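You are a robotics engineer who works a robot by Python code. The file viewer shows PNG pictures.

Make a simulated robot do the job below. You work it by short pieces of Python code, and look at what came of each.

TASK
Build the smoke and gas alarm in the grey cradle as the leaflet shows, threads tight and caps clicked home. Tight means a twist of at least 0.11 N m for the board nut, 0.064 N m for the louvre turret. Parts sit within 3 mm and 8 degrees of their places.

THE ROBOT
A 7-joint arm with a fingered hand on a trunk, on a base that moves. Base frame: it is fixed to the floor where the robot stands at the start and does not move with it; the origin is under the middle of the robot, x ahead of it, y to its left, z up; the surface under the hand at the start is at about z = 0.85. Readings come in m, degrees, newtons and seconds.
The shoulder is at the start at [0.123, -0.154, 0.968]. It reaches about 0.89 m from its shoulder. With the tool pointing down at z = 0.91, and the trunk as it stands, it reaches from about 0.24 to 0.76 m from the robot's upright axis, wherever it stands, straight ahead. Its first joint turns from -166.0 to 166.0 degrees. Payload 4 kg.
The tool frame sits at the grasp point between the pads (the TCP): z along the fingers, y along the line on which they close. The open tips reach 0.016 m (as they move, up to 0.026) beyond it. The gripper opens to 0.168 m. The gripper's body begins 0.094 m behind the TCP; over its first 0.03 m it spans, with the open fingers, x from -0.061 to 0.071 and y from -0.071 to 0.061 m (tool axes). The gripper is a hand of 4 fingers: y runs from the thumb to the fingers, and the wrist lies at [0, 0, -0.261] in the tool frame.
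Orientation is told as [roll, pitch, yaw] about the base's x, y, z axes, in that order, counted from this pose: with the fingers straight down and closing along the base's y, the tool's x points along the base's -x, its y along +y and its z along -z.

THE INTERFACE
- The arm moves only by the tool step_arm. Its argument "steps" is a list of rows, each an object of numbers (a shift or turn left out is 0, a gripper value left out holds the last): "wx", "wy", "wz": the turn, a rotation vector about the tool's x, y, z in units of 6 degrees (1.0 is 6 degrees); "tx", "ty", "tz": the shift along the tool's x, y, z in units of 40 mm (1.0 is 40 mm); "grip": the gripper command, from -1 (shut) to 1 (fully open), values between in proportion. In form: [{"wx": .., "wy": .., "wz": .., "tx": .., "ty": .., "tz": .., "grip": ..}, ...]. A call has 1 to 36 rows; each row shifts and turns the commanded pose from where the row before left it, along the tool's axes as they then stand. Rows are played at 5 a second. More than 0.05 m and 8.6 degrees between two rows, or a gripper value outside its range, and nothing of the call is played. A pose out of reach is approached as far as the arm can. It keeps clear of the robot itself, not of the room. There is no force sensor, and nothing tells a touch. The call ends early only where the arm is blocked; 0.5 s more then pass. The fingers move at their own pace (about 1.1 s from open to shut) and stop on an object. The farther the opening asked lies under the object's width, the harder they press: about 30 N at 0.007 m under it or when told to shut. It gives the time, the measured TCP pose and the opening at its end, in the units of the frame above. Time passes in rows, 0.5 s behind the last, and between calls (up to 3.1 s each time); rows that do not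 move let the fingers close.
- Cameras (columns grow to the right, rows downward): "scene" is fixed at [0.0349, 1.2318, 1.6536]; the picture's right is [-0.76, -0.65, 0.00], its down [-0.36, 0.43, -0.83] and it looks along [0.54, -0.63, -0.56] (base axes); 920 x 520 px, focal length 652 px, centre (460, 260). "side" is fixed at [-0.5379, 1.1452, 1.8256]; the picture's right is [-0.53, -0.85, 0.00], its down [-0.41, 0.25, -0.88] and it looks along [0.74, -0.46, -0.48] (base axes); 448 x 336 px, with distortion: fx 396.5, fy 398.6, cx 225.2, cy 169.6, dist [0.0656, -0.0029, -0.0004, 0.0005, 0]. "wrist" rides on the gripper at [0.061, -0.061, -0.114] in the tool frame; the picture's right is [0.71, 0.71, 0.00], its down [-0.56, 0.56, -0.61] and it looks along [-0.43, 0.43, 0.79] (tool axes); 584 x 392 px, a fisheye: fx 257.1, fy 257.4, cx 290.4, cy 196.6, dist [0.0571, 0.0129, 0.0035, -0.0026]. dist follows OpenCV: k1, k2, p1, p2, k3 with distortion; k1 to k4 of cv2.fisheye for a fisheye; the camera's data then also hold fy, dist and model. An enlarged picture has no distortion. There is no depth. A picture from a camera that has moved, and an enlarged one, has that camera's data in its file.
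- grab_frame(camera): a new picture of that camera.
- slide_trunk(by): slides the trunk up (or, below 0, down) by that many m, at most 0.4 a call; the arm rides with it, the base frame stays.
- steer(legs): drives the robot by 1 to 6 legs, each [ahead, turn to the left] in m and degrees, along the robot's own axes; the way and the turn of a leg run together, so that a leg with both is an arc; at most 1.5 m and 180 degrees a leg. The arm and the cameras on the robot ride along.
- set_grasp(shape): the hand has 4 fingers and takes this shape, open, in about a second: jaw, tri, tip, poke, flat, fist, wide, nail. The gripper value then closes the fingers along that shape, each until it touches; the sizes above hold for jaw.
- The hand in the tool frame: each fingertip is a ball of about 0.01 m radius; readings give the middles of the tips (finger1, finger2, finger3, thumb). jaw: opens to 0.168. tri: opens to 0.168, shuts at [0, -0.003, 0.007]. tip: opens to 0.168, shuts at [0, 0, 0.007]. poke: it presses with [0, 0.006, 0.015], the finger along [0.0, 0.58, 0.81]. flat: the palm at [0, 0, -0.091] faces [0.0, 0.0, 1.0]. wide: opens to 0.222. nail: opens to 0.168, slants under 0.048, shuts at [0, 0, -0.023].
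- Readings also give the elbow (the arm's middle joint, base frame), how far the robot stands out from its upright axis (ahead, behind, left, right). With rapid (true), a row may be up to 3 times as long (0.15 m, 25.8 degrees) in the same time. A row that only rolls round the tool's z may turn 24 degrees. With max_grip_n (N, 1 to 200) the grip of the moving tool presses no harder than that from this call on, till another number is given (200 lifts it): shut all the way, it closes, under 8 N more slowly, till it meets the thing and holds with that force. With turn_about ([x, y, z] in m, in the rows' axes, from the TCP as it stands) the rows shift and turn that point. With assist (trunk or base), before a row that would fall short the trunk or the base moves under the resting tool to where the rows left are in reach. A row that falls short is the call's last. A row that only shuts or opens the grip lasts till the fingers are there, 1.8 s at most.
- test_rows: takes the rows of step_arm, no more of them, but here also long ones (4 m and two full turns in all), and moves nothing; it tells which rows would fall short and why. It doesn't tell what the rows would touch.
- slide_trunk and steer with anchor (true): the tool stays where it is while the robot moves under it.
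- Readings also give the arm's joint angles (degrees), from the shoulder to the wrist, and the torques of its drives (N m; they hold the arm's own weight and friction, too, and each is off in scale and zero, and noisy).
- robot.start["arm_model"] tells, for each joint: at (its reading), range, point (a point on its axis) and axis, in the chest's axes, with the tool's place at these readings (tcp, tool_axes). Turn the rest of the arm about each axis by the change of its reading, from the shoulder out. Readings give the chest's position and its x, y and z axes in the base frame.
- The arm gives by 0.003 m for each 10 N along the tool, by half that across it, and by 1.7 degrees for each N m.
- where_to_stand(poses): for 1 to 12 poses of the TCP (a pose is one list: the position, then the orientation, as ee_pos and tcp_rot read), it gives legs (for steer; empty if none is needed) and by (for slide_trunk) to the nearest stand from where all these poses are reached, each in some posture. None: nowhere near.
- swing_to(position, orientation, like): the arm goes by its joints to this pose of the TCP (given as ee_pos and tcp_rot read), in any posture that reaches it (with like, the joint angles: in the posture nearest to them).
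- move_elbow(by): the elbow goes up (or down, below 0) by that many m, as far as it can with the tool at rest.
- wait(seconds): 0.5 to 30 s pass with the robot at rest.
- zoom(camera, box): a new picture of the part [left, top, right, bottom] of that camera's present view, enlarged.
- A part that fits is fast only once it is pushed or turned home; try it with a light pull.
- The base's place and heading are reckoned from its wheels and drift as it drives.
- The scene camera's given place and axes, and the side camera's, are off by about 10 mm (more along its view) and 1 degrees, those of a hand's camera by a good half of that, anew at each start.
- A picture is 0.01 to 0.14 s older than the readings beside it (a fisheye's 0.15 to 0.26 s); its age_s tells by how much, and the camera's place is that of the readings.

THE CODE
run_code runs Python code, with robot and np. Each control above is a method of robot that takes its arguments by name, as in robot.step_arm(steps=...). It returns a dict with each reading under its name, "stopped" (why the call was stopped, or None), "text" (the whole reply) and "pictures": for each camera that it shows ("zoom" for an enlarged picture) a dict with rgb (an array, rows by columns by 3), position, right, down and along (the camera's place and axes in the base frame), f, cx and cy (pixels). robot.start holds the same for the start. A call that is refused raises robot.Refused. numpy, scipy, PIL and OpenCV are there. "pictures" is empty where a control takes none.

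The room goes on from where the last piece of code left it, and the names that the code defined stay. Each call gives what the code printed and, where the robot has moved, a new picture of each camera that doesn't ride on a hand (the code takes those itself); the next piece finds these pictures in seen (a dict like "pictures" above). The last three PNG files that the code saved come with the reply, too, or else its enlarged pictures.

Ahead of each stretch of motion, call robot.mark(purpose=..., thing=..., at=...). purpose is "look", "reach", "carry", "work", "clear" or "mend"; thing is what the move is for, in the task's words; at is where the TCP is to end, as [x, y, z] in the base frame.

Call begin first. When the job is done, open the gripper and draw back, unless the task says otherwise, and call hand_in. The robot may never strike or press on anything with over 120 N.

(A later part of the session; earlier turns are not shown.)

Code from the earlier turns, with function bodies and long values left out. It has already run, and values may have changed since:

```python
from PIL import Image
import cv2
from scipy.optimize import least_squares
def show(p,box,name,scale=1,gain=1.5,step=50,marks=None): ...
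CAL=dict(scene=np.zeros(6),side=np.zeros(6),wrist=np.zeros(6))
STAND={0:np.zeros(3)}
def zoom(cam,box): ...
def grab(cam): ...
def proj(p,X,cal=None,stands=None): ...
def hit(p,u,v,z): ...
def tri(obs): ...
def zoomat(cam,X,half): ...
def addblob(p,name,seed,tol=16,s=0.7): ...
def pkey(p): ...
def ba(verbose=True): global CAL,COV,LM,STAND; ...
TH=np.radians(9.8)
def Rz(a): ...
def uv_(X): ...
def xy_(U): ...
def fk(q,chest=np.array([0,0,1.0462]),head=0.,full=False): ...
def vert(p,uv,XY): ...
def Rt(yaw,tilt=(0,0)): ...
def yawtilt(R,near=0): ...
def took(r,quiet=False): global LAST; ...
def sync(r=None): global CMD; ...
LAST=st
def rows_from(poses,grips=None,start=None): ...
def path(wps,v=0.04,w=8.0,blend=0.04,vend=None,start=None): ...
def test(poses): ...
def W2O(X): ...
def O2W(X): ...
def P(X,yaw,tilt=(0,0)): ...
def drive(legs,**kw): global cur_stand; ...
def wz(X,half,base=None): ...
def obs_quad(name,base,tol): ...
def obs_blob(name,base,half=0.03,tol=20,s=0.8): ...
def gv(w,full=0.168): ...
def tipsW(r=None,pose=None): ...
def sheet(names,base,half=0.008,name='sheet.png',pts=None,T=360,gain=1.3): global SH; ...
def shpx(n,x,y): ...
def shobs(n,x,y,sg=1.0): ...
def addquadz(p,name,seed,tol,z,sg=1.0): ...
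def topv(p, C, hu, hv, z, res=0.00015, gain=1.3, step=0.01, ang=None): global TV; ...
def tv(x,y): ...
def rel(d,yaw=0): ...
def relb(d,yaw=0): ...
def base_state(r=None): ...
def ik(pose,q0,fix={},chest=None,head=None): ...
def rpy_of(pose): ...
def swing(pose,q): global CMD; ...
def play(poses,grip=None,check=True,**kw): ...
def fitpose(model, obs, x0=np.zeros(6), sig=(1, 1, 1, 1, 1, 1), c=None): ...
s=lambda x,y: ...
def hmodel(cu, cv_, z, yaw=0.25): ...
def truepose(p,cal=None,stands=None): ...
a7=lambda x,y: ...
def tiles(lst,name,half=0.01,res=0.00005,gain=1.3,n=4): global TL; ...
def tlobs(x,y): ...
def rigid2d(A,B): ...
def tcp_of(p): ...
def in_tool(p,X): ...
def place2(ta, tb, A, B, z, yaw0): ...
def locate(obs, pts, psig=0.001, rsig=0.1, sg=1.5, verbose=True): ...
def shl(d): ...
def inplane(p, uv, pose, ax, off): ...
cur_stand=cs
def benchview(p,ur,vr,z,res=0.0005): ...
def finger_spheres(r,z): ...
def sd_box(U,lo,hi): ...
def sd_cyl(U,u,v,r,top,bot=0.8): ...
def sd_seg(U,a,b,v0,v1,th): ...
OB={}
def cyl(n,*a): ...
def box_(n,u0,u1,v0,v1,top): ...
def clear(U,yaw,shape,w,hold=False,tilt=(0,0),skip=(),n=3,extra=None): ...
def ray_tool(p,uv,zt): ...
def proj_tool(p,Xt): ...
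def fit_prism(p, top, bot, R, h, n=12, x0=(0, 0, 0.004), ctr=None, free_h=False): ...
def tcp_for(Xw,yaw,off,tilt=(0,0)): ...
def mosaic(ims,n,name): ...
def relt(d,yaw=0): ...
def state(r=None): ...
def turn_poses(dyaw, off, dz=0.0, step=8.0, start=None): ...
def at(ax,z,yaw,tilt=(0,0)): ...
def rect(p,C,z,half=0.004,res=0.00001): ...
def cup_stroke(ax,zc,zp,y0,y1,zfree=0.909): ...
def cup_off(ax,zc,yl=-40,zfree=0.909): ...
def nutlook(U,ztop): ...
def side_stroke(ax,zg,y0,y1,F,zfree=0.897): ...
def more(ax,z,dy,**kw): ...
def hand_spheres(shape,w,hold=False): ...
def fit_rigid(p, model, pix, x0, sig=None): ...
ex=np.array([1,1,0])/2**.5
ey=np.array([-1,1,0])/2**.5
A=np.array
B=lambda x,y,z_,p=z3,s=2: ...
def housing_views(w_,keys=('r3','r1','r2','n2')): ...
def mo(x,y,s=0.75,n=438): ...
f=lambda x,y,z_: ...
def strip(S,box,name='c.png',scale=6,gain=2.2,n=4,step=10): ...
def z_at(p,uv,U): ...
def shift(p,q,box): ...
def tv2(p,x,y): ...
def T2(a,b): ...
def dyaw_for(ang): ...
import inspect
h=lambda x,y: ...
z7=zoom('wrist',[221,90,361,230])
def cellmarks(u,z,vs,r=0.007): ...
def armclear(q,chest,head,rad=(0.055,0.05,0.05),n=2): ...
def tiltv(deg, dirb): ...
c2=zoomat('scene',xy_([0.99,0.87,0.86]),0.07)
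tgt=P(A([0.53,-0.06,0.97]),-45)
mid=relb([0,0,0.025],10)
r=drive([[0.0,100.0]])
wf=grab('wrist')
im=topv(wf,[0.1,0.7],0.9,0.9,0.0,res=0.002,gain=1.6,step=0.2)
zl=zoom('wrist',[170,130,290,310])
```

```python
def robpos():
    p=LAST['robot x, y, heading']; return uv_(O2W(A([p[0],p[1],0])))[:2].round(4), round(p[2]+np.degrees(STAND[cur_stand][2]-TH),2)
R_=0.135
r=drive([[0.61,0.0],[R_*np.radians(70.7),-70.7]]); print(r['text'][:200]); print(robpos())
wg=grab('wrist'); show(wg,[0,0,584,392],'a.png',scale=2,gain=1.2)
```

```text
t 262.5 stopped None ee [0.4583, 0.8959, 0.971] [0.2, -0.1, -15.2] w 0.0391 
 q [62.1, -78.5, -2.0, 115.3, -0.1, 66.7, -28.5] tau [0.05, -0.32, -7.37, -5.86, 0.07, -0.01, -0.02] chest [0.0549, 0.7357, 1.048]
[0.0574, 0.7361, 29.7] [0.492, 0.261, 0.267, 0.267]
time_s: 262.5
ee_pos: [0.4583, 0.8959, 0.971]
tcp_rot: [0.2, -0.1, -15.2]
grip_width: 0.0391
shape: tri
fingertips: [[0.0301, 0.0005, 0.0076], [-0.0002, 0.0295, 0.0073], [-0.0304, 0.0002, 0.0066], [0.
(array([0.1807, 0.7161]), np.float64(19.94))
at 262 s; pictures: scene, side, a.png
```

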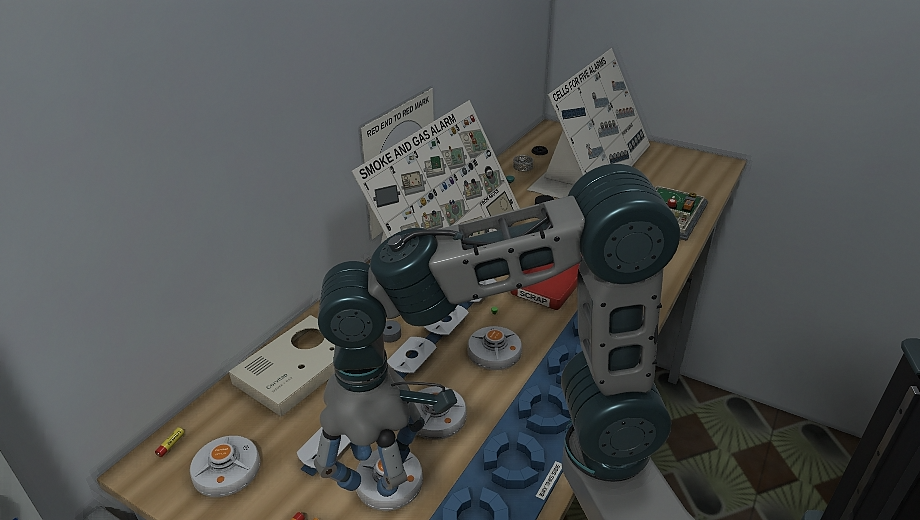

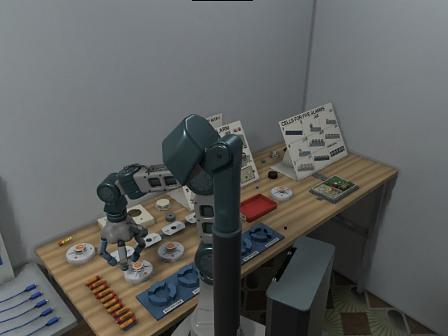

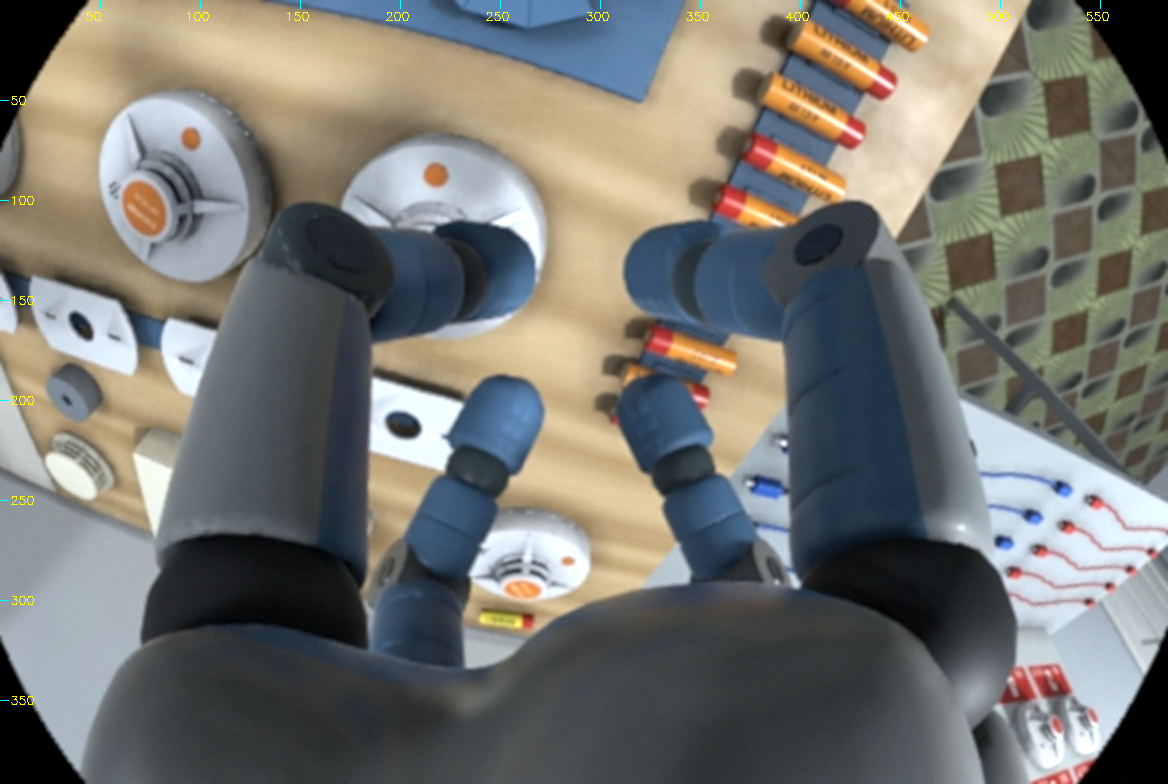

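```python
def reg(pairs,zfix=None):
    # pairs: list of [(view,uv),...] or (X, view, uv) ; solves the present stand only
    k=cur_stand; free=[p for p in pairs if isinstance(p,list)]; known=[p for p in pairs if not isinstance(p,list)]
    X0=[tri(p)[0] for p in free]; s0=STAND[k].copy()
    def f(x):
        S=dict(STAND); S[k]=x[:3]; r=[(x[:3]-s0)/[.05,.05,.05]]
        for i,p in enumerate(free):
            for v,uv in p: r.append((proj(v,x[3+3*i:6+3*i],CAL,S)-uv)/(v['f']*(0.003 if v['cam']=='wrist' else 0.0006)))
        for X,v,uv in known: r.append((proj(v,X,CAL,S)-uv)/(v['f']*0.003))
        return np.concatenate(r)
    s=least_squares(f,np.r_[s0,np.ravel(X0)],x_scale=1e-3); STAND[k]=s.x[:3]
    print('stand',(s.x[:2]*1000).round(1),np.degrees(s.x[2]).round(2),'res',s.fun[3:].round(1)); print([uv_(x).round(4) for x in s.x[3:].reshape(-1,3)]); print(robpos())
pts={'dotA':[0.63,0.52,0.875],'dotB':[0.60,0.71,0.875]}
W=[(190,139),(435,175),(643,100),(567,561),(66,399)]
Wv=[zoom('wrist',[x/2-16,y/2-16,x/2+16,y/2+16]) for x,y in W]
Zs=[0.878,0.878,0.855,0.878,0.872]
Xs=[hit(wg,x/2,y/2,z) for (x,y),z in zip(W,Zs)]; print([uv_(X).round(4) for X in Xs])
Sv=[zoomat('scene',X,0.02) for X in Xs]
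mosaic([show(v,[0,0,584,584],None,scale=0.6,step=100) for v in Wv]+[show(v,[200,0,720,520],None,scale=0.6*584/520,step=100,marks=[proj(v,X)]) for v,X in zip(Sv,Xs)],5,'a.png')
```

```text
[array([0.6061, 0.6249, 0.878 ]), array([0.5957, 0.7417, 0.878 ]), array([0.5421, 0.8136, 0.855 ]), array([0.8274, 0.8777, 0.878 ]), array([0.819 , 0.4832, 0.872 ])]
at 262 s; pictures: a.png
```

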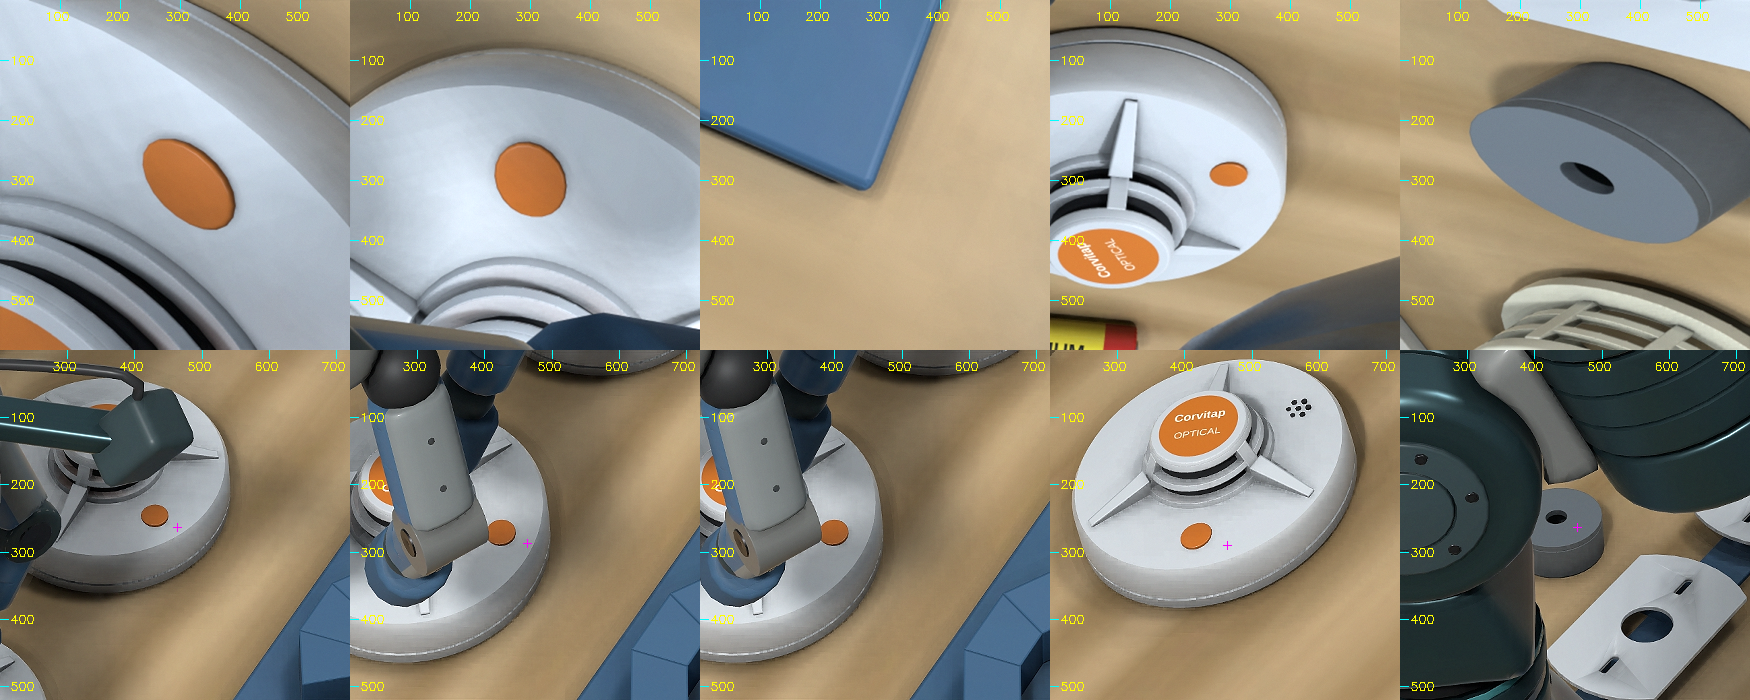

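```python
def blob(p,uv,tol=40,rad=90):
    im=p['rgb'].astype(int); x,y=int(uv[0]),int(uv[1]); c=np.median(im[y-2:y+3,x-2:x+3].reshape(-1,3),0)
    m=(np.abs(im-c).max(2)<tol).astype(np.uint8); Y,X=np.indices(m.shape); m[(X-x)**2+(Y-y)**2>rad*rad]=0
    n,l=cv2.connectedComponents(m); k=l==l[y,x]; return A([X[k].mean(),Y[k].mean()])
ws=lambda x,y:A([(x%350)/0.6,(y%350)/0.6]); ss=lambda x,y:A([200+(x%350)/0.6738,(y%350)/0.6738])
pr=[[(Wv[0],ws(188,185)),(Sv[0],blob(Sv[0],ss(154,516)))],[(Wv[1],ws(530,180)),(Sv[1],ss(501,532))],[(Wv[3],ws(1228,174)),(Sv[3],blob(Sv[3],ss(1196,536)))],[(Wv[4],ws(1587,178)),(Sv[4],ss(1556,517))]]
reg(pr)
zc=wz(xy_([0.9768,0.863,0.8585]),0.05); show(zc,[0,0,584,584],'a.png',scale=1.5,marks=[proj(zc,xy_([0.9768,0.863,0.8585]))]+[proj(zc,xy_([u,v,0.8515])) for u in (1.019,) for v in (0.84,0.88)])
```

```text
stand [12.1  0.9] 0.16 res [ 0.  -0.   0.  -0.  -0.  -0.1 -0.1 -0.  -0.1  0.1  0.   0.1  0.   0.
  0.  -0. ]
[array([0.6185, 0.6212, 0.8743]), array([0.6078, 0.7406, 0.8747]), array([0.8426, 0.8791, 0.8747]), array([0.8311, 0.4825, 0.8724])]
(array([0.192 , 0.7149]), np.float64(20.06))
at 262 s; pictures: a.png
```

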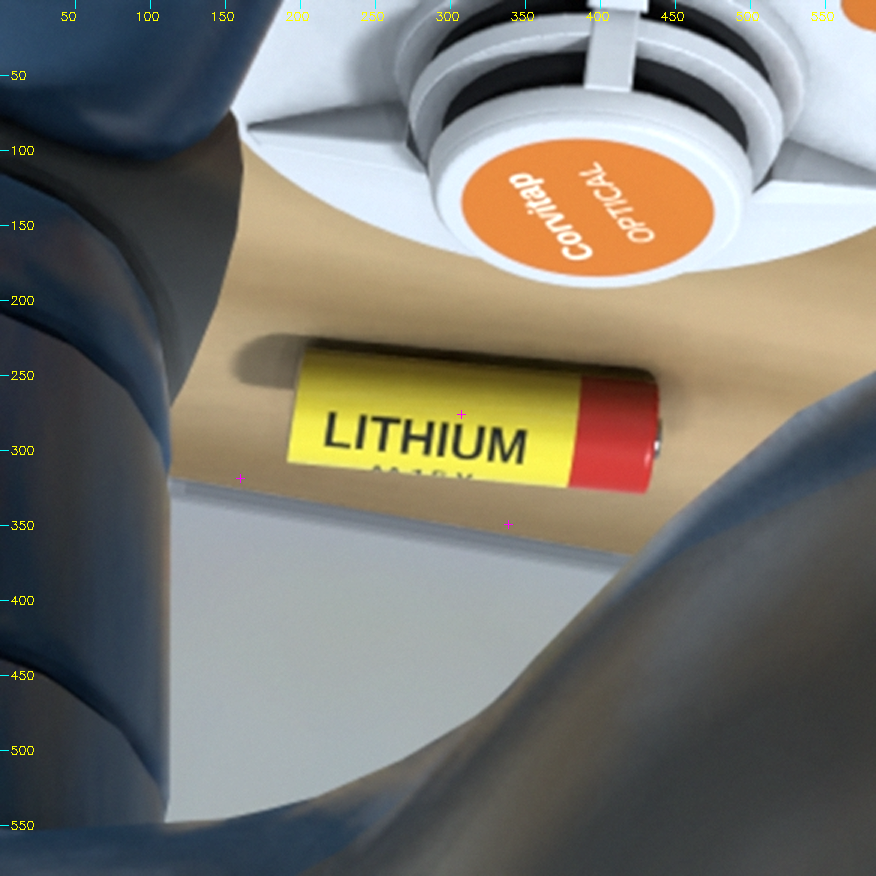

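```python
def Pb(U,yaw,tilt=(0,0)):
    # bench position, world yaw, world tilt rotvec
    tl=(Rz(-STAND[cur_stand][2])@np.r_[tilt,0])[:2]; return P(xy_(U),yaw,tl)
def pclear(ps,shape,w,skip=(),hold=False,extra=None,n=3):
    best={}
    for i,Q in enumerate(ps):
        ww=w[i] if np.ndim(w) else w
        for d,k,nm in clear(uv_(O2W(Q[:3])),Q[3]+np.degrees(STAND[cur_stand][2]),shape,ww,hold,tilt=Q[4:6],skip=skip,n=4,extra=extra):
            if k not in best or d<best[k][0]: best[k]=(d,k,nm,i)
    return sorted(best.values())[:n]
tl=tiltv(16,9.6); Rg=Rz(-TH)@Rt(64.4,tl); G2=A([0.9775,0.8635,0.8585])-Rg[:,2]*0.0135
pre=Pb(G2-Rg[:,2]*0.032,64.4,tl); w1=Pb(G2-Rg[:,2]*0.085,64.4,tl)
ps=path([w1,pre],v=0.035,w=8,blend=0.04); print(len(ps),pclear(ps,'jaw',0.04,n=5))
test(ps+path([Pb(G2,64.4,tl)],start=pre,v=0.02))
ch,hd=base_state(); 
print(ik(Pb(G2,64.4,tl),A([20,-30,60,30,0,80,-120.]),fix={4:0},chest=ch,head=hd))
```

```text
14 [(11.3, 'back', 'th3', 13), (18.1, 'C2', 'f19', 13), (22.4, 'A1', 'f27', 13), (38.3, 'A1t', 'f25', 13), (62.4, 'A2t', 'th9', 1)]
every row is in reach
fingertips at the last pose, as now bent (base frame): [[0.793, 0.986, 0.857], [0.78, 1.026, 0.857], [0.818, 1.039, 0.869], [0.832, 0.999, 0.869]]
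(array([   9.04108769,    1.40943845,   48.98074058,   62.39726795,
          0.        ,   52.63017212, -134.98361649]), np.float64(0.0004648600876919716))
at 262 s; pictures: scene, side
```

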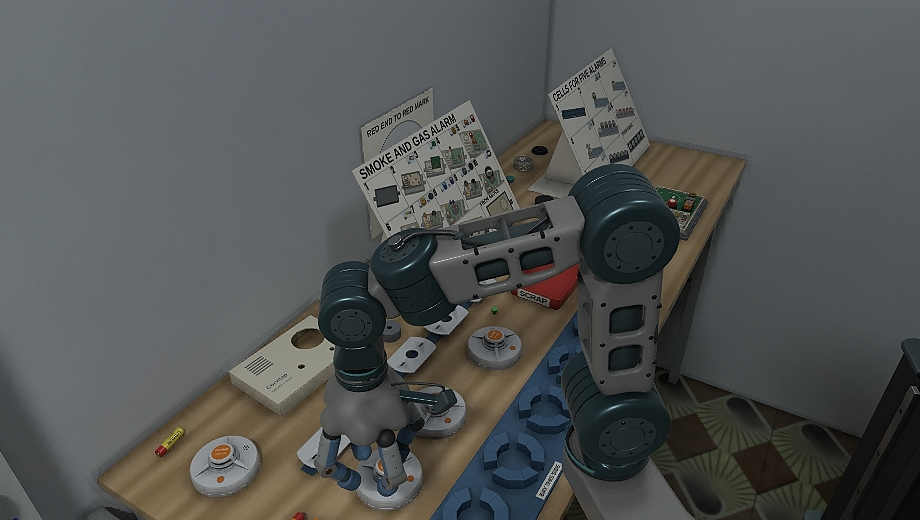

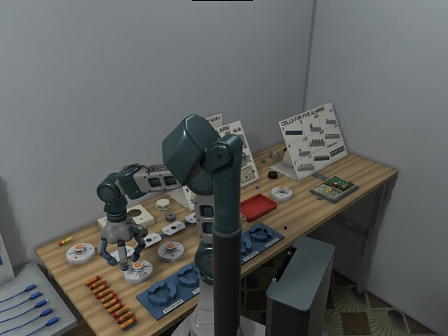

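```python
robot.mark(purpose='reach',thing='yellow cell',at=[float(x) for x in Pb(G2,64.4,tl)[:3]])
r=play(ps,grip=gv(0.036)); state()
w8=grab('wrist'); z8=zoom('wrist',[221,70,361,210]); show(z8,[0,0,584,584],'a.png',scale=2)
s8=zoomat('scene',xy_([0.97,0.86,0.89]),0.07); show(s8,[0,0,920,520],'b.png',scale=1.4,gain=1.5)
show(w8,[0,0,584,392],'c.png',scale=2)
```

```text
t 265.6 stopped None ee [0.7959, 1.01, 0.9011] [-11.4, -11.2, 65.2] w 0.0344 
 q [37.0, -36.0, 52.1, 51.1, 5.3, 61.1, -130.5] tau [0.43, -0.3, -18.18, -6.56, 0.0, -0.56, 0.01] chest [0.0554, 0.7347, 1.0485]
 meas-cmd mm [ 0.8 -0.  -1.1] deg [-0.16 -0.05  0.06]
tips [[27.2, 0.4, 7.2], [0.0, 26.8, 7.4], [-28.3, -0.3, 6.5], [-0.3, -27.3, 7.1]]
at 266 s; pictures: scene, side, a.png, b.png, c.png
```

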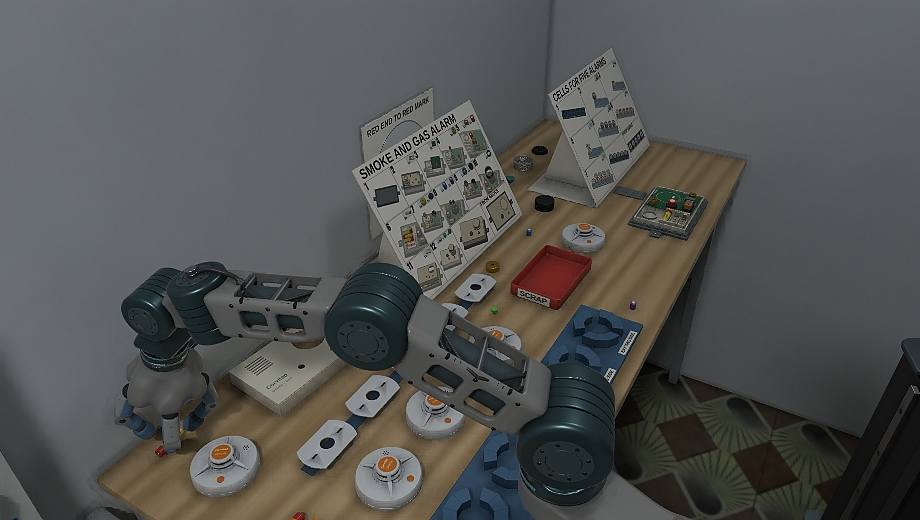

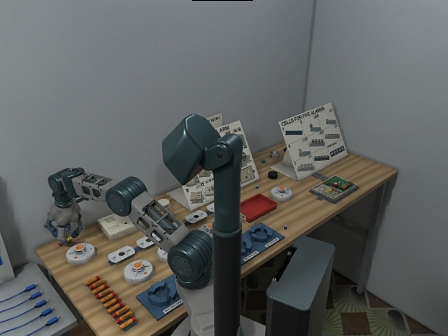

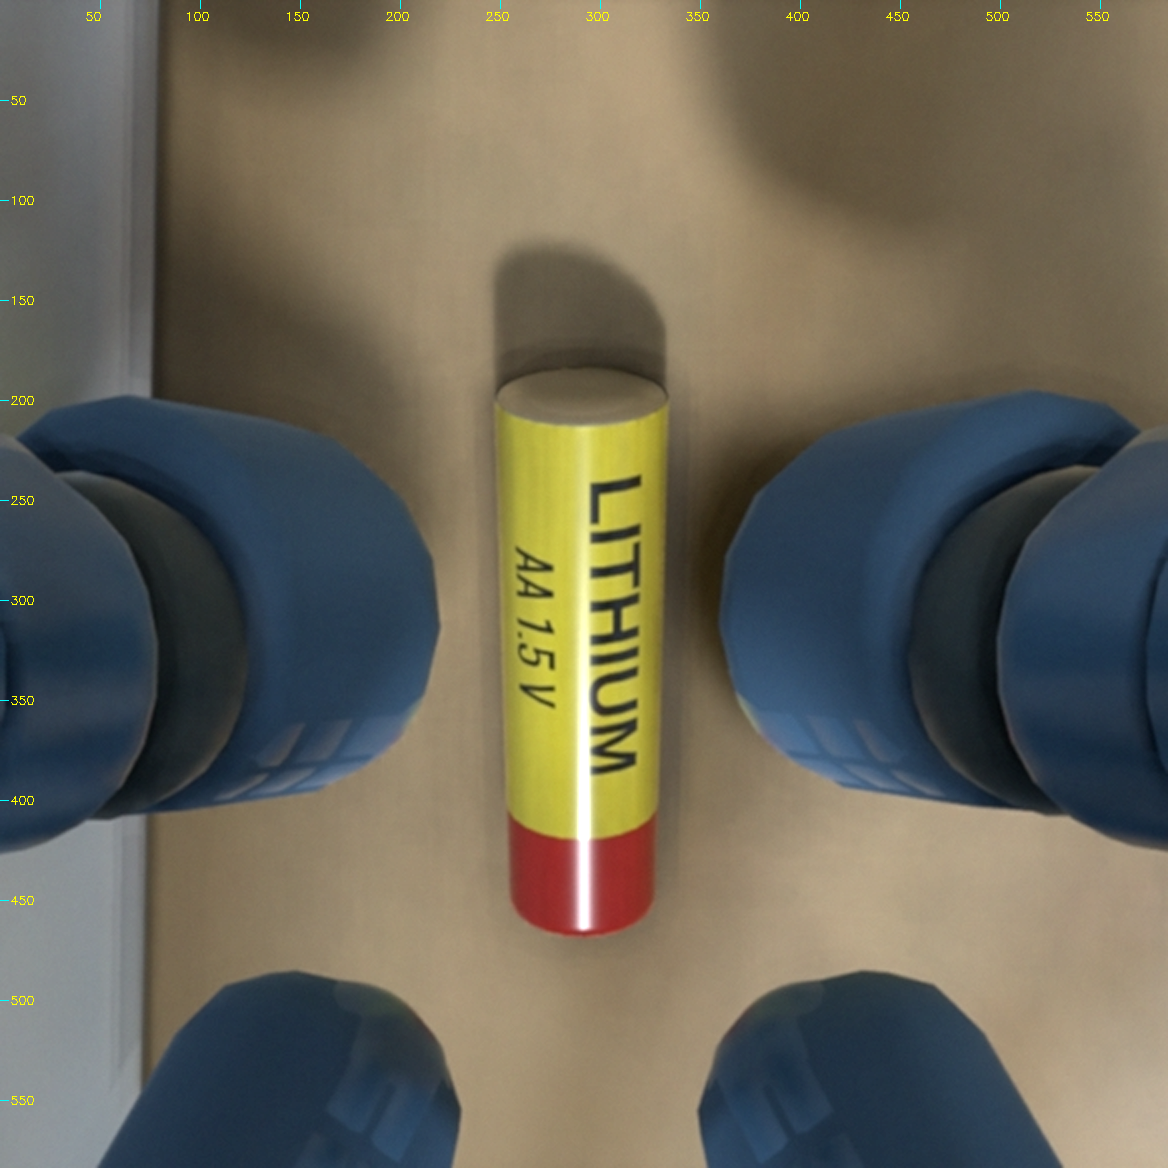

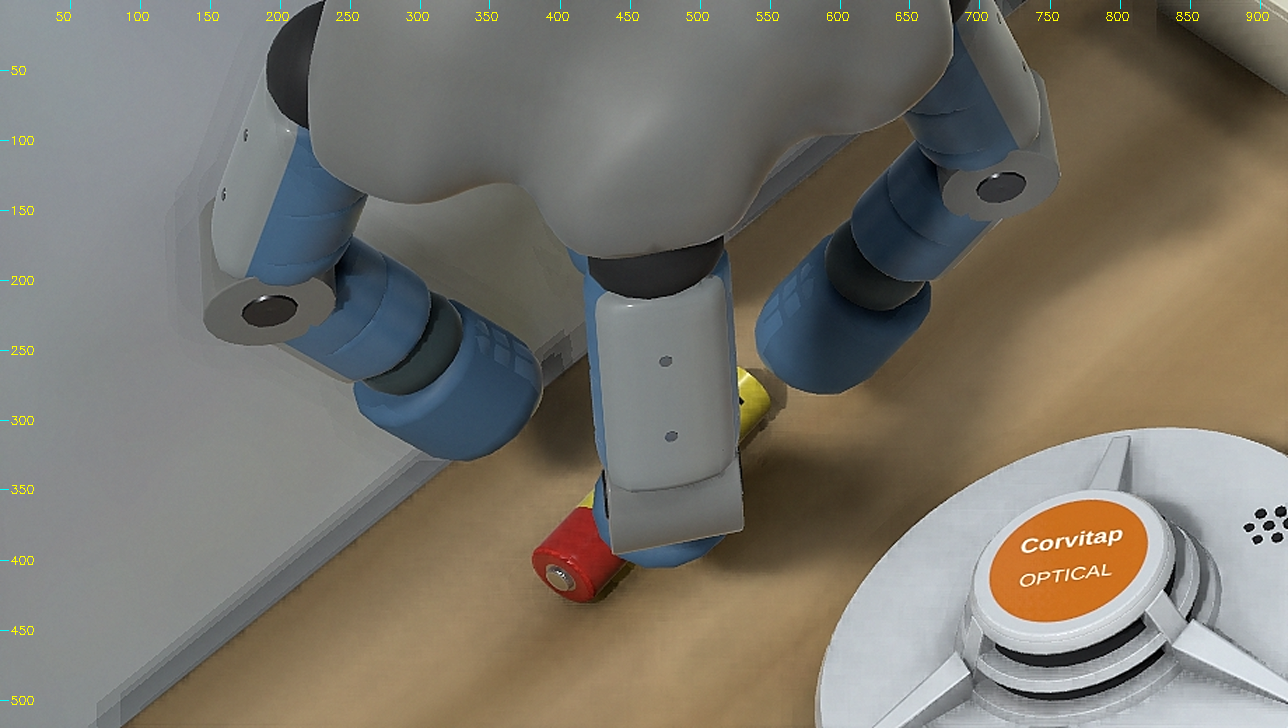

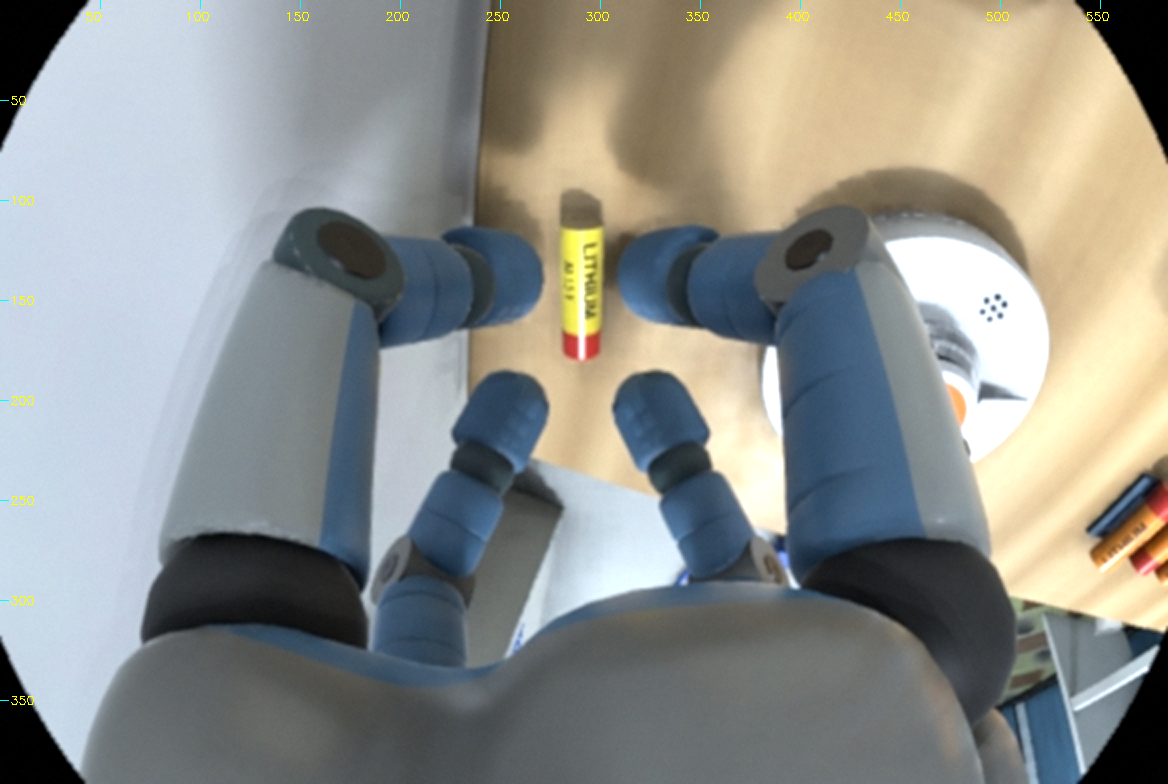

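```python
def celltool(z_,L1,R1,L2,R2,endc,top2):
    for zt in (0.042,0.044,0.046,0.048):
        a,b,c,d=[ray_tool(z_,h(*p),zt) for p in (L1,R1,L2,R2)]
        e=ray_tool(z_,h(*endc),zt); f=ray_tool(z_,h(*top2),zt-0.007)
        print(zt,'width',round((b-a)@ex*1000,2),round((d-c)@ex*1000,2),'lat',round((a+b)@ex*500,2),round((c+d)@ex*500,2),'along',round(e@ey*1000,2),round(f@ey*1000,2))
celltool(z8,(495,410),(669,410),(510,890),(655,890),(582,396),(583,936))
X=hit(z8,*h(582,396),0.8585); Y=hit(z8,*h(583,936),0.8655); print(uv_(X),uv_(Y),in_tool(z8,X)*1000)
print('edge',uv_(hit(z8,*h(158,100),0.8515)),uv_(hit(z8,*h(146,1000),0.8515)))
print('C1 check');
for zt in (0.052,0.054,0.056):
    a,b,c,d=[ray_tool(z7,h(*p),zt) for p in ((492,195),(662,195),(504,670),(651,670))]; print(zt,(b-a)@ex*1000,(d-c)@ex*1000)
print(in_tool(z7,xy_([0.5014,-0.17,0.8725])))
```

```text
0.042 width 13.98 13.72 lat 0.33 0.3 along -23.51 23.83
0.044 width 14.16 13.9 lat 0.34 0.3 along -22.82 25.19
0.046 width 14.34 14.07 lat 0.34 0.3 along -22.13 26.54
0.048 width 14.51 14.25 lat 0.34 0.3 along -21.44 27.9
[0.98111932 0.84078018 0.8585    ] [0.97139485 0.88730675 0.8655    ] [ 16.61042349 -16.13370647  43.02520966]
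edge [1.02158418 0.8288088  0.8515    ] [1.02130632 0.92391701 0.8515    ]
C1 check
0.052 14.074722668374566 14.229718438765497
0.054 14.243946123364212 14.40080544164823
0.056 14.413169578353857 14.57189244453096
[-0.0001113  -0.00018962  0.05284575]
at 266 s; pictures: none, as the robot has not moved
```

```python
g=relt(ex*0.0003+ey*0.0003+A([0,0,0.0285])); robot.mark(purpose='reach',thing='yellow cell',at=[float(x) for x in g[:3]])
ps=path([g],v=0.009); r=play(ps,grip=[gv(0.029)]*len(ps)); state()
z9=zoom('wrist',[221,90,361,230]); 
g1=relt([0,0,0.001]); g2=relt([0,0,0.002])
r=play([g1,g2,g2],grip=-1,max_grip_n=9); state()
z10=zoom('wrist',[221,90,361,230]); mosaic([show(z9,[0,0,584,584],None,scale=1.5),show(z10,[0,0,584,584],None,scale=1.5)],2,'a.png')
```

```text
t 267.0 stopped None ee [0.8017, 1.0103, 0.8728] [-11.4, -11.3, 65.2] w 0.0289 
 q [36.2, -34.8, 55.4, 50.5, 4.7, 58.3, -130.1] tau [0.51, -0.37, -18.46, -6.29, -0.04, -0.54, -0.01] chest [0.0553, 0.7347, 1.0485]
 meas-cmd mm [-0.5 -2.5 -2. ] deg [-0.17  0.04  0.01]
tips [[23.1, -0.1, 7.4], [0.2, 22.9, 7.4], [-22.8, 0.5, 7.4], [-0.3, -24.8, 5.4]]
t 268.6 stopped None ee [0.8042, 1.0111, 0.8725] [-11.5, -11.3, 65.2] w 0.017 
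 q [36.1, -34.7, 55.6, 50.4, 4.8, 58.1, -130.2] tau [0.59, -0.08, -16.29, -5.18, -0.09, -0.24, 0.04] chest [0.055, 0.7346, 1.0485]
 meas-cmd mm [ 1.5 -1.9 -0.3] deg [-0.18 -0.01 -0.08]
tips [[14.9, 0.5, 5.4], [-0.4, 15.5, 3.9], [-15.7, 0.2, 6.8], [0.3, -15.9, 5.9]]
at 269 s; pictures: scene, side, a.png
```

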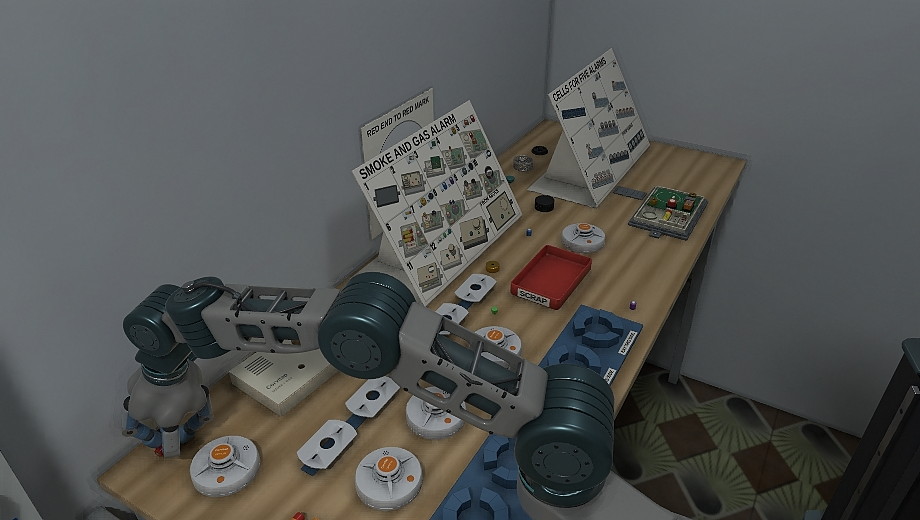

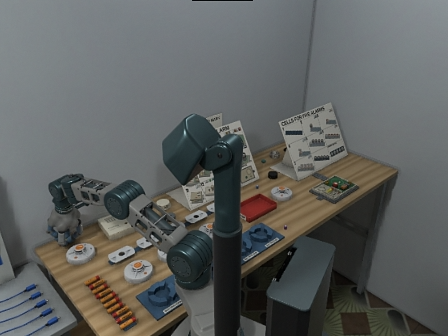

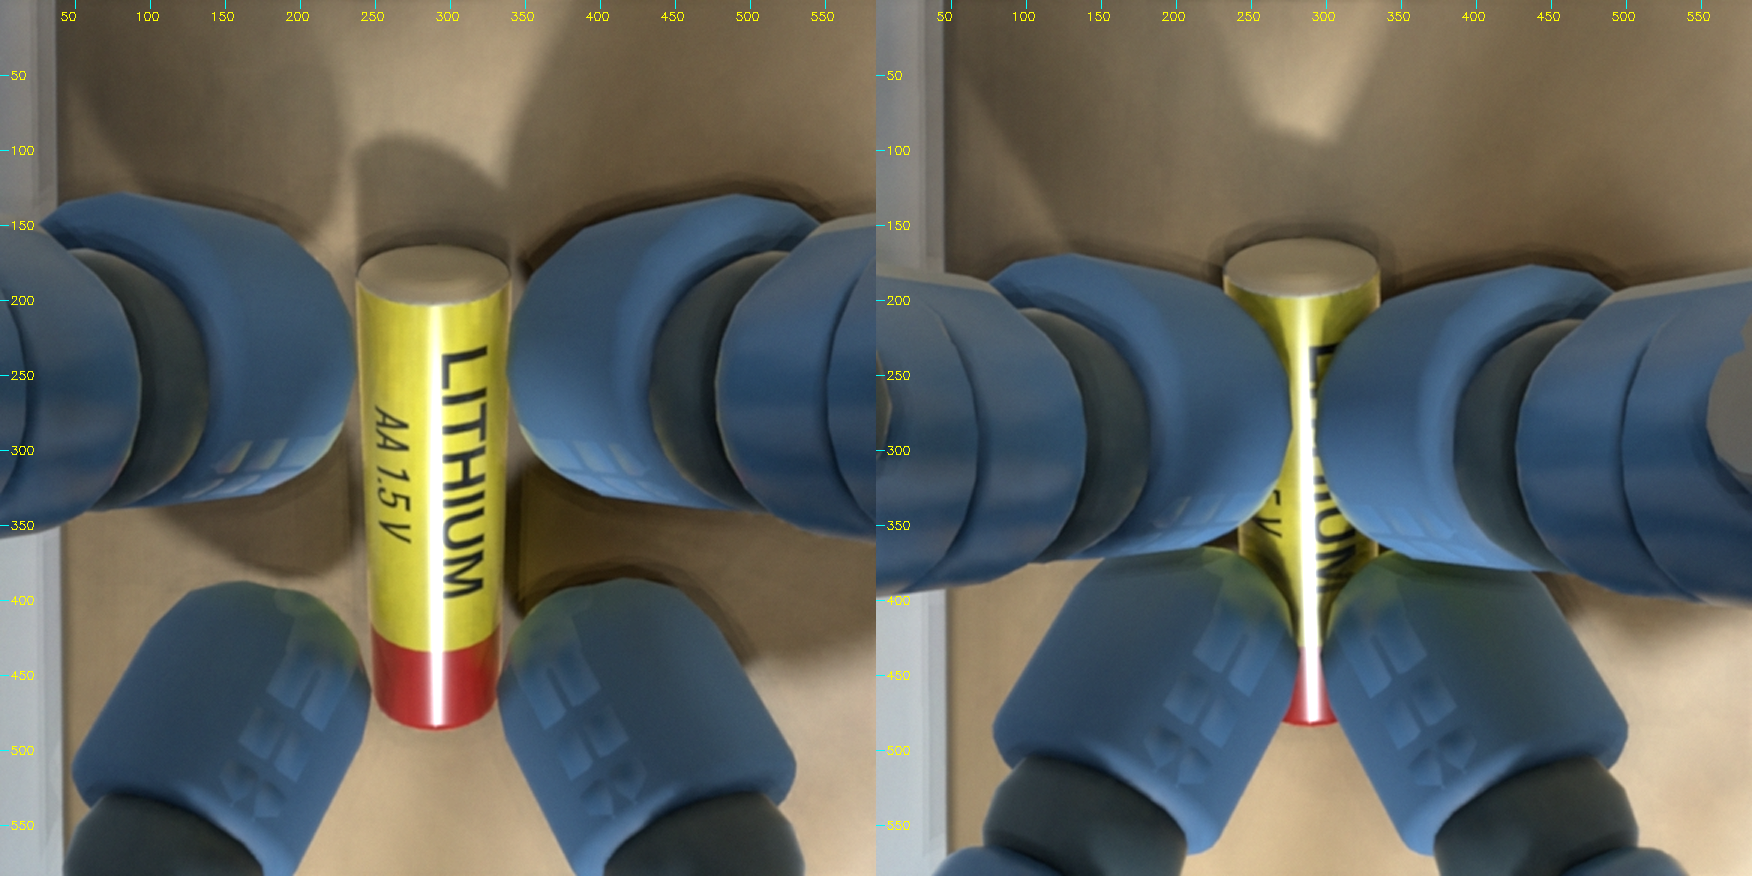

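```python
u1=relt([0,0,-0.02]); robot.mark(purpose='carry',thing='yellow cell',at=[float(x) for x in u1[:3]])
r=play(path([u1],v=0.008)); state()
z11=zoom('wrist',[221,90,361,230]); show(z11,[0,0,584,584],'a.png',scale=2)
print(shift(z10,z11,[235,150,335,205]))
```

```text
t 270.0 stopped None ee [0.7974, 1.0103, 0.891] [-11.4, -11.2, 65.1] w 0.0169 
 q [36.4, -35.3, 53.0, 51.5, 5.0, 59.7, -130.2] tau [-0.6, 0.1, -17.95, -6.89, 0.07, -0.41, -0.04] chest [0.0553, 0.7347, 1.0484]
 meas-cmd mm [-0.1 -0.9 -1.1] deg [-0.26 -0.08  0.05]
tips [[14.9, 0.5, 5.4], [-0.1, 14.7, 6.5], [-15.7, 0.2, 6.8], [0.3, -15.9, 5.9]]
(array([ 0.21, -0.38]), 0.925)
at 270 s; pictures: scene, side, a.png
```

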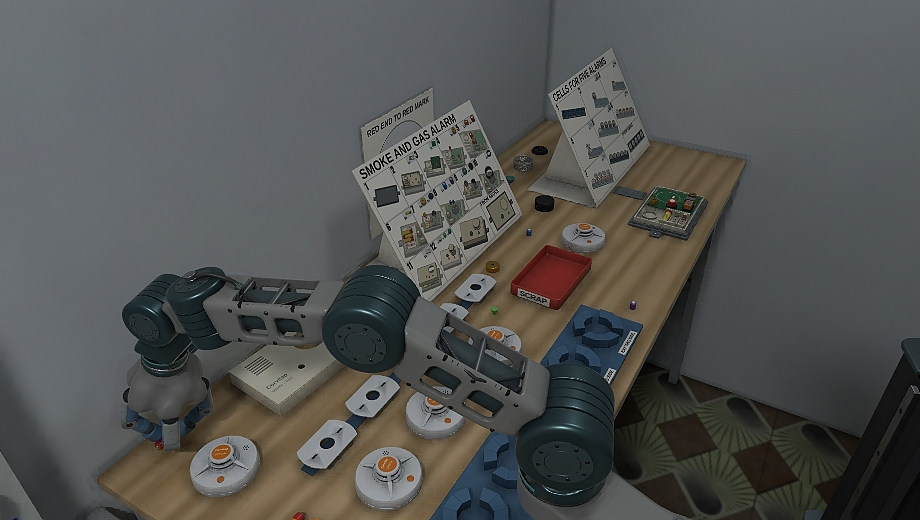

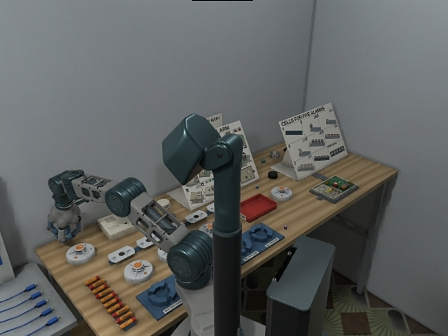

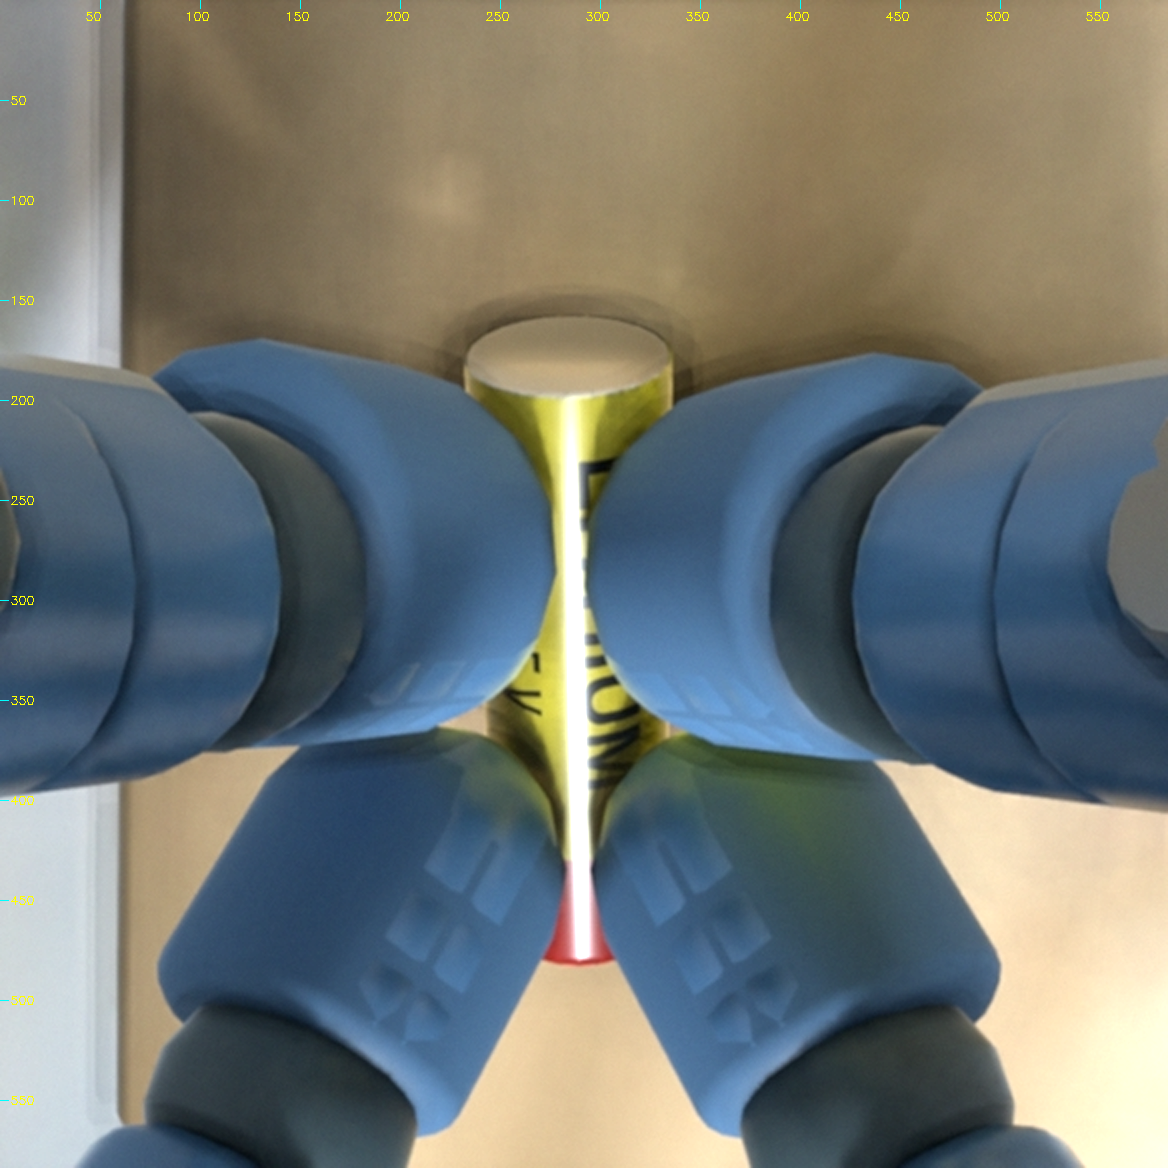

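```python
OB.pop('C2',None)
(ru,rv),rh=robpos()
def Rb(a): return Rz(np.radians(a))[:2,:2]
relp=Rb(5)@(A([0.4654,-0.17])-[0.198,0.045]); Uh=A([ru,rv])+Rb(rh)@relp; yw=-125.2+5+rh
w1=relt([0,0,-0.06]); tg=Pb([Uh[0],Uh[1],0.955],yw)
ps=path([w1,tg],v=0.035,w=8,blend=0.03); print(len(ps),pclear(ps,'jaw',0.012,n=4))
robot.mark(purpose='carry',thing='yellow cell',at=[float(x) for x in W2O(xy_([0.4654,-0.17,0.885]))])
r=play(ps); state()
z12=zoom('wrist',[221,90,361,230]); print(shift(z10,z12,[235,170,335,215]))
def simlegs(legs,start=None):
    (u,v),hh=robpos() if start is None else start; p=A([u,v],float); hh=np.radians(hh); out=[]
    for L,T in legs:
        for i in range(50):
            hh+=np.radians(T)/100; p=p+L/50*A([np.cos(hh),np.sin(hh)]); hh+=np.radians(T)/100; out.append((p[0],p[1],np.degrees(hh)))
    out=A(out); PL=A([[0.145,0.19],[0.167,0.126],[0.178,0.06],[0.181,0],[0.178,-0.06],[0.167,-0.126],[0.145,-0.19],[-0.135,-0.19],[-0.135,0.19]])
    pm=min(0.404-(o[0]+(PL@Rb(o[2]).T)[:,0]).max() for o in out)
    def dbase(o,X):
        q=np.abs(Rb(-o[2])@(A(X)-o[:2]))-[0.255-0.05,0.267-0.05]; return np.linalg.norm(np.maximum(q,0))+min(q.max(),0)-0.05
    lm=min(dbase(o,X) for o in out for X in ([0.425,0.912],[0.425,-0.571]))
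    wm=min((o[1]+(A([[a,b] for a in (-.205,.205) for b in (-.217,.217)])@Rb(o[2]).T)[:,1].min()-0.05+0.643) for o in out)
    print('end',out[-1].round(4),'platform margin',round(pm,3),'leg',round(lm,3),'wall',round(wm,3)); return out[-1]
legs=[[-0.14*np.radians(70),70.0],[-0.645,0.0],[0.092*np.radians(95),-95.0]]; simlegs(legs)
```

```text
24 [(20.1, 'back', 'th3', 0), (29.9, 'A1', 'f27', 0), (40.4, 'A1t', 'f19', 4), (45.1, 'A2t', 'f19', 15)]
t 275.2 stopped None ee [0.398, 0.7124, 0.9541] [-0.1, -0.2, -100.5] w 0.0169 
 q [80.6, -73.3, -23.7, 138.5, 0.5, 65.4, 32.3] tau [-0.18, -0.49, -2.17, -6.17, 0.04, 0.09, -0.05] chest [0.0553, 0.7347, 1.0482]
 meas-cmd mm [-1.5  1.  -0.9] deg [-0.2  -0.18  0.13]
tips [[14.9, 0.5, 5.4], [-0.1, 14.7, 6.5], [-15.0, 0.3, 5.3], [0.3, -15.9, 5.9]]
(array([ 1.83, -0.17]), 0.611)
end [ 0.2004  0.0299 -4.94  ] platform margin 0.011 leg 0.038 wall 0.291
at 275 s; pictures: scene, side, 862_zoom.png
```

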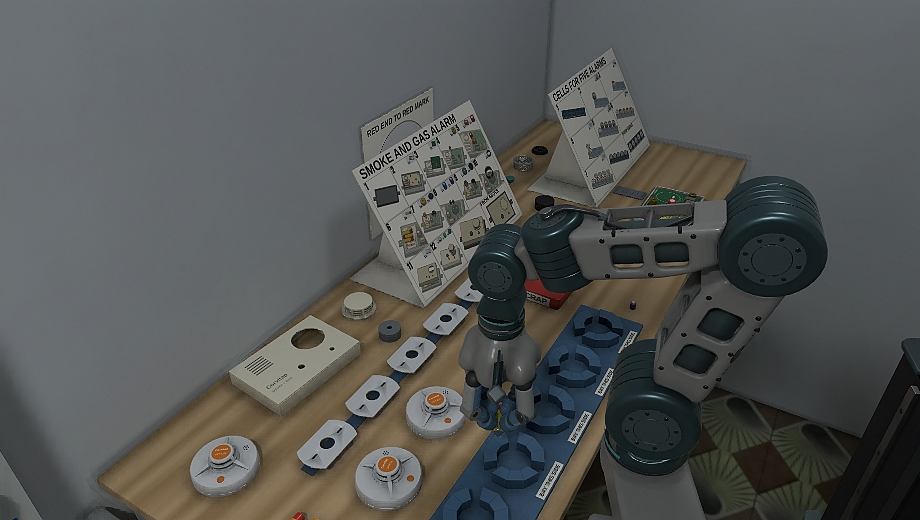

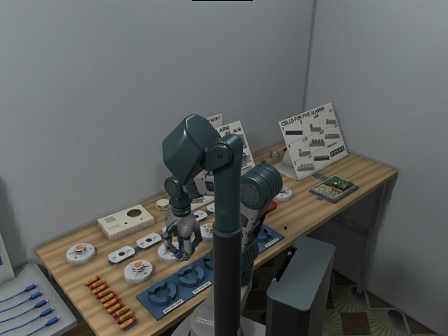

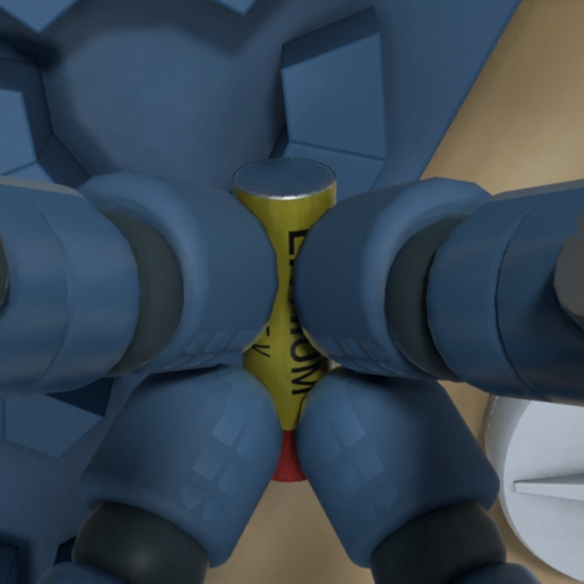

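```python
legs=[[-0.14*np.radians(70),70.0],[-0.62,0.0],[0.086*np.radians(95),-95.0]]; simlegs(legs)
r=drive(legs); print(robpos()); state()
w13=grab('wrist'); show(w13,[0,0,584,392],'a.png',scale=2)
z13=zoom('wrist',[221,70,361,210]); show(z13,[0,0,584,584],'b.png',scale=2)
```

```text
end [ 0.1939  0.0489 -4.94  ] platform margin 0.011 leg 0.038 wall 0.313
t 285.7 stopped None ee [0.4826, -0.0879, 0.9547] [-0.3, -0.3, -125.0] w 0.017 
 q [80.5, -73.1, -23.5, 138.4, 0.5, 65.4, 32.1] tau [-0.01, -0.22, -2.32, -6.04, 0.05, -0.02, 0.01] chest [0.18, 0.0782, 1.0485]
[0.1796, 0.0756, 5.1] [0.348, 0.255, 0.267, 0.267]
(array([0.2018, 0.0433]), np.float64(-4.54))
tips [[14.9, 0.5, 5.4], [-0.1, 14.7, 6.5], [-15.0, 0.3, 5.3], [0.1, -16.0, 4.3]]
at 286 s; pictures: scene, side, a.png, b.png
```

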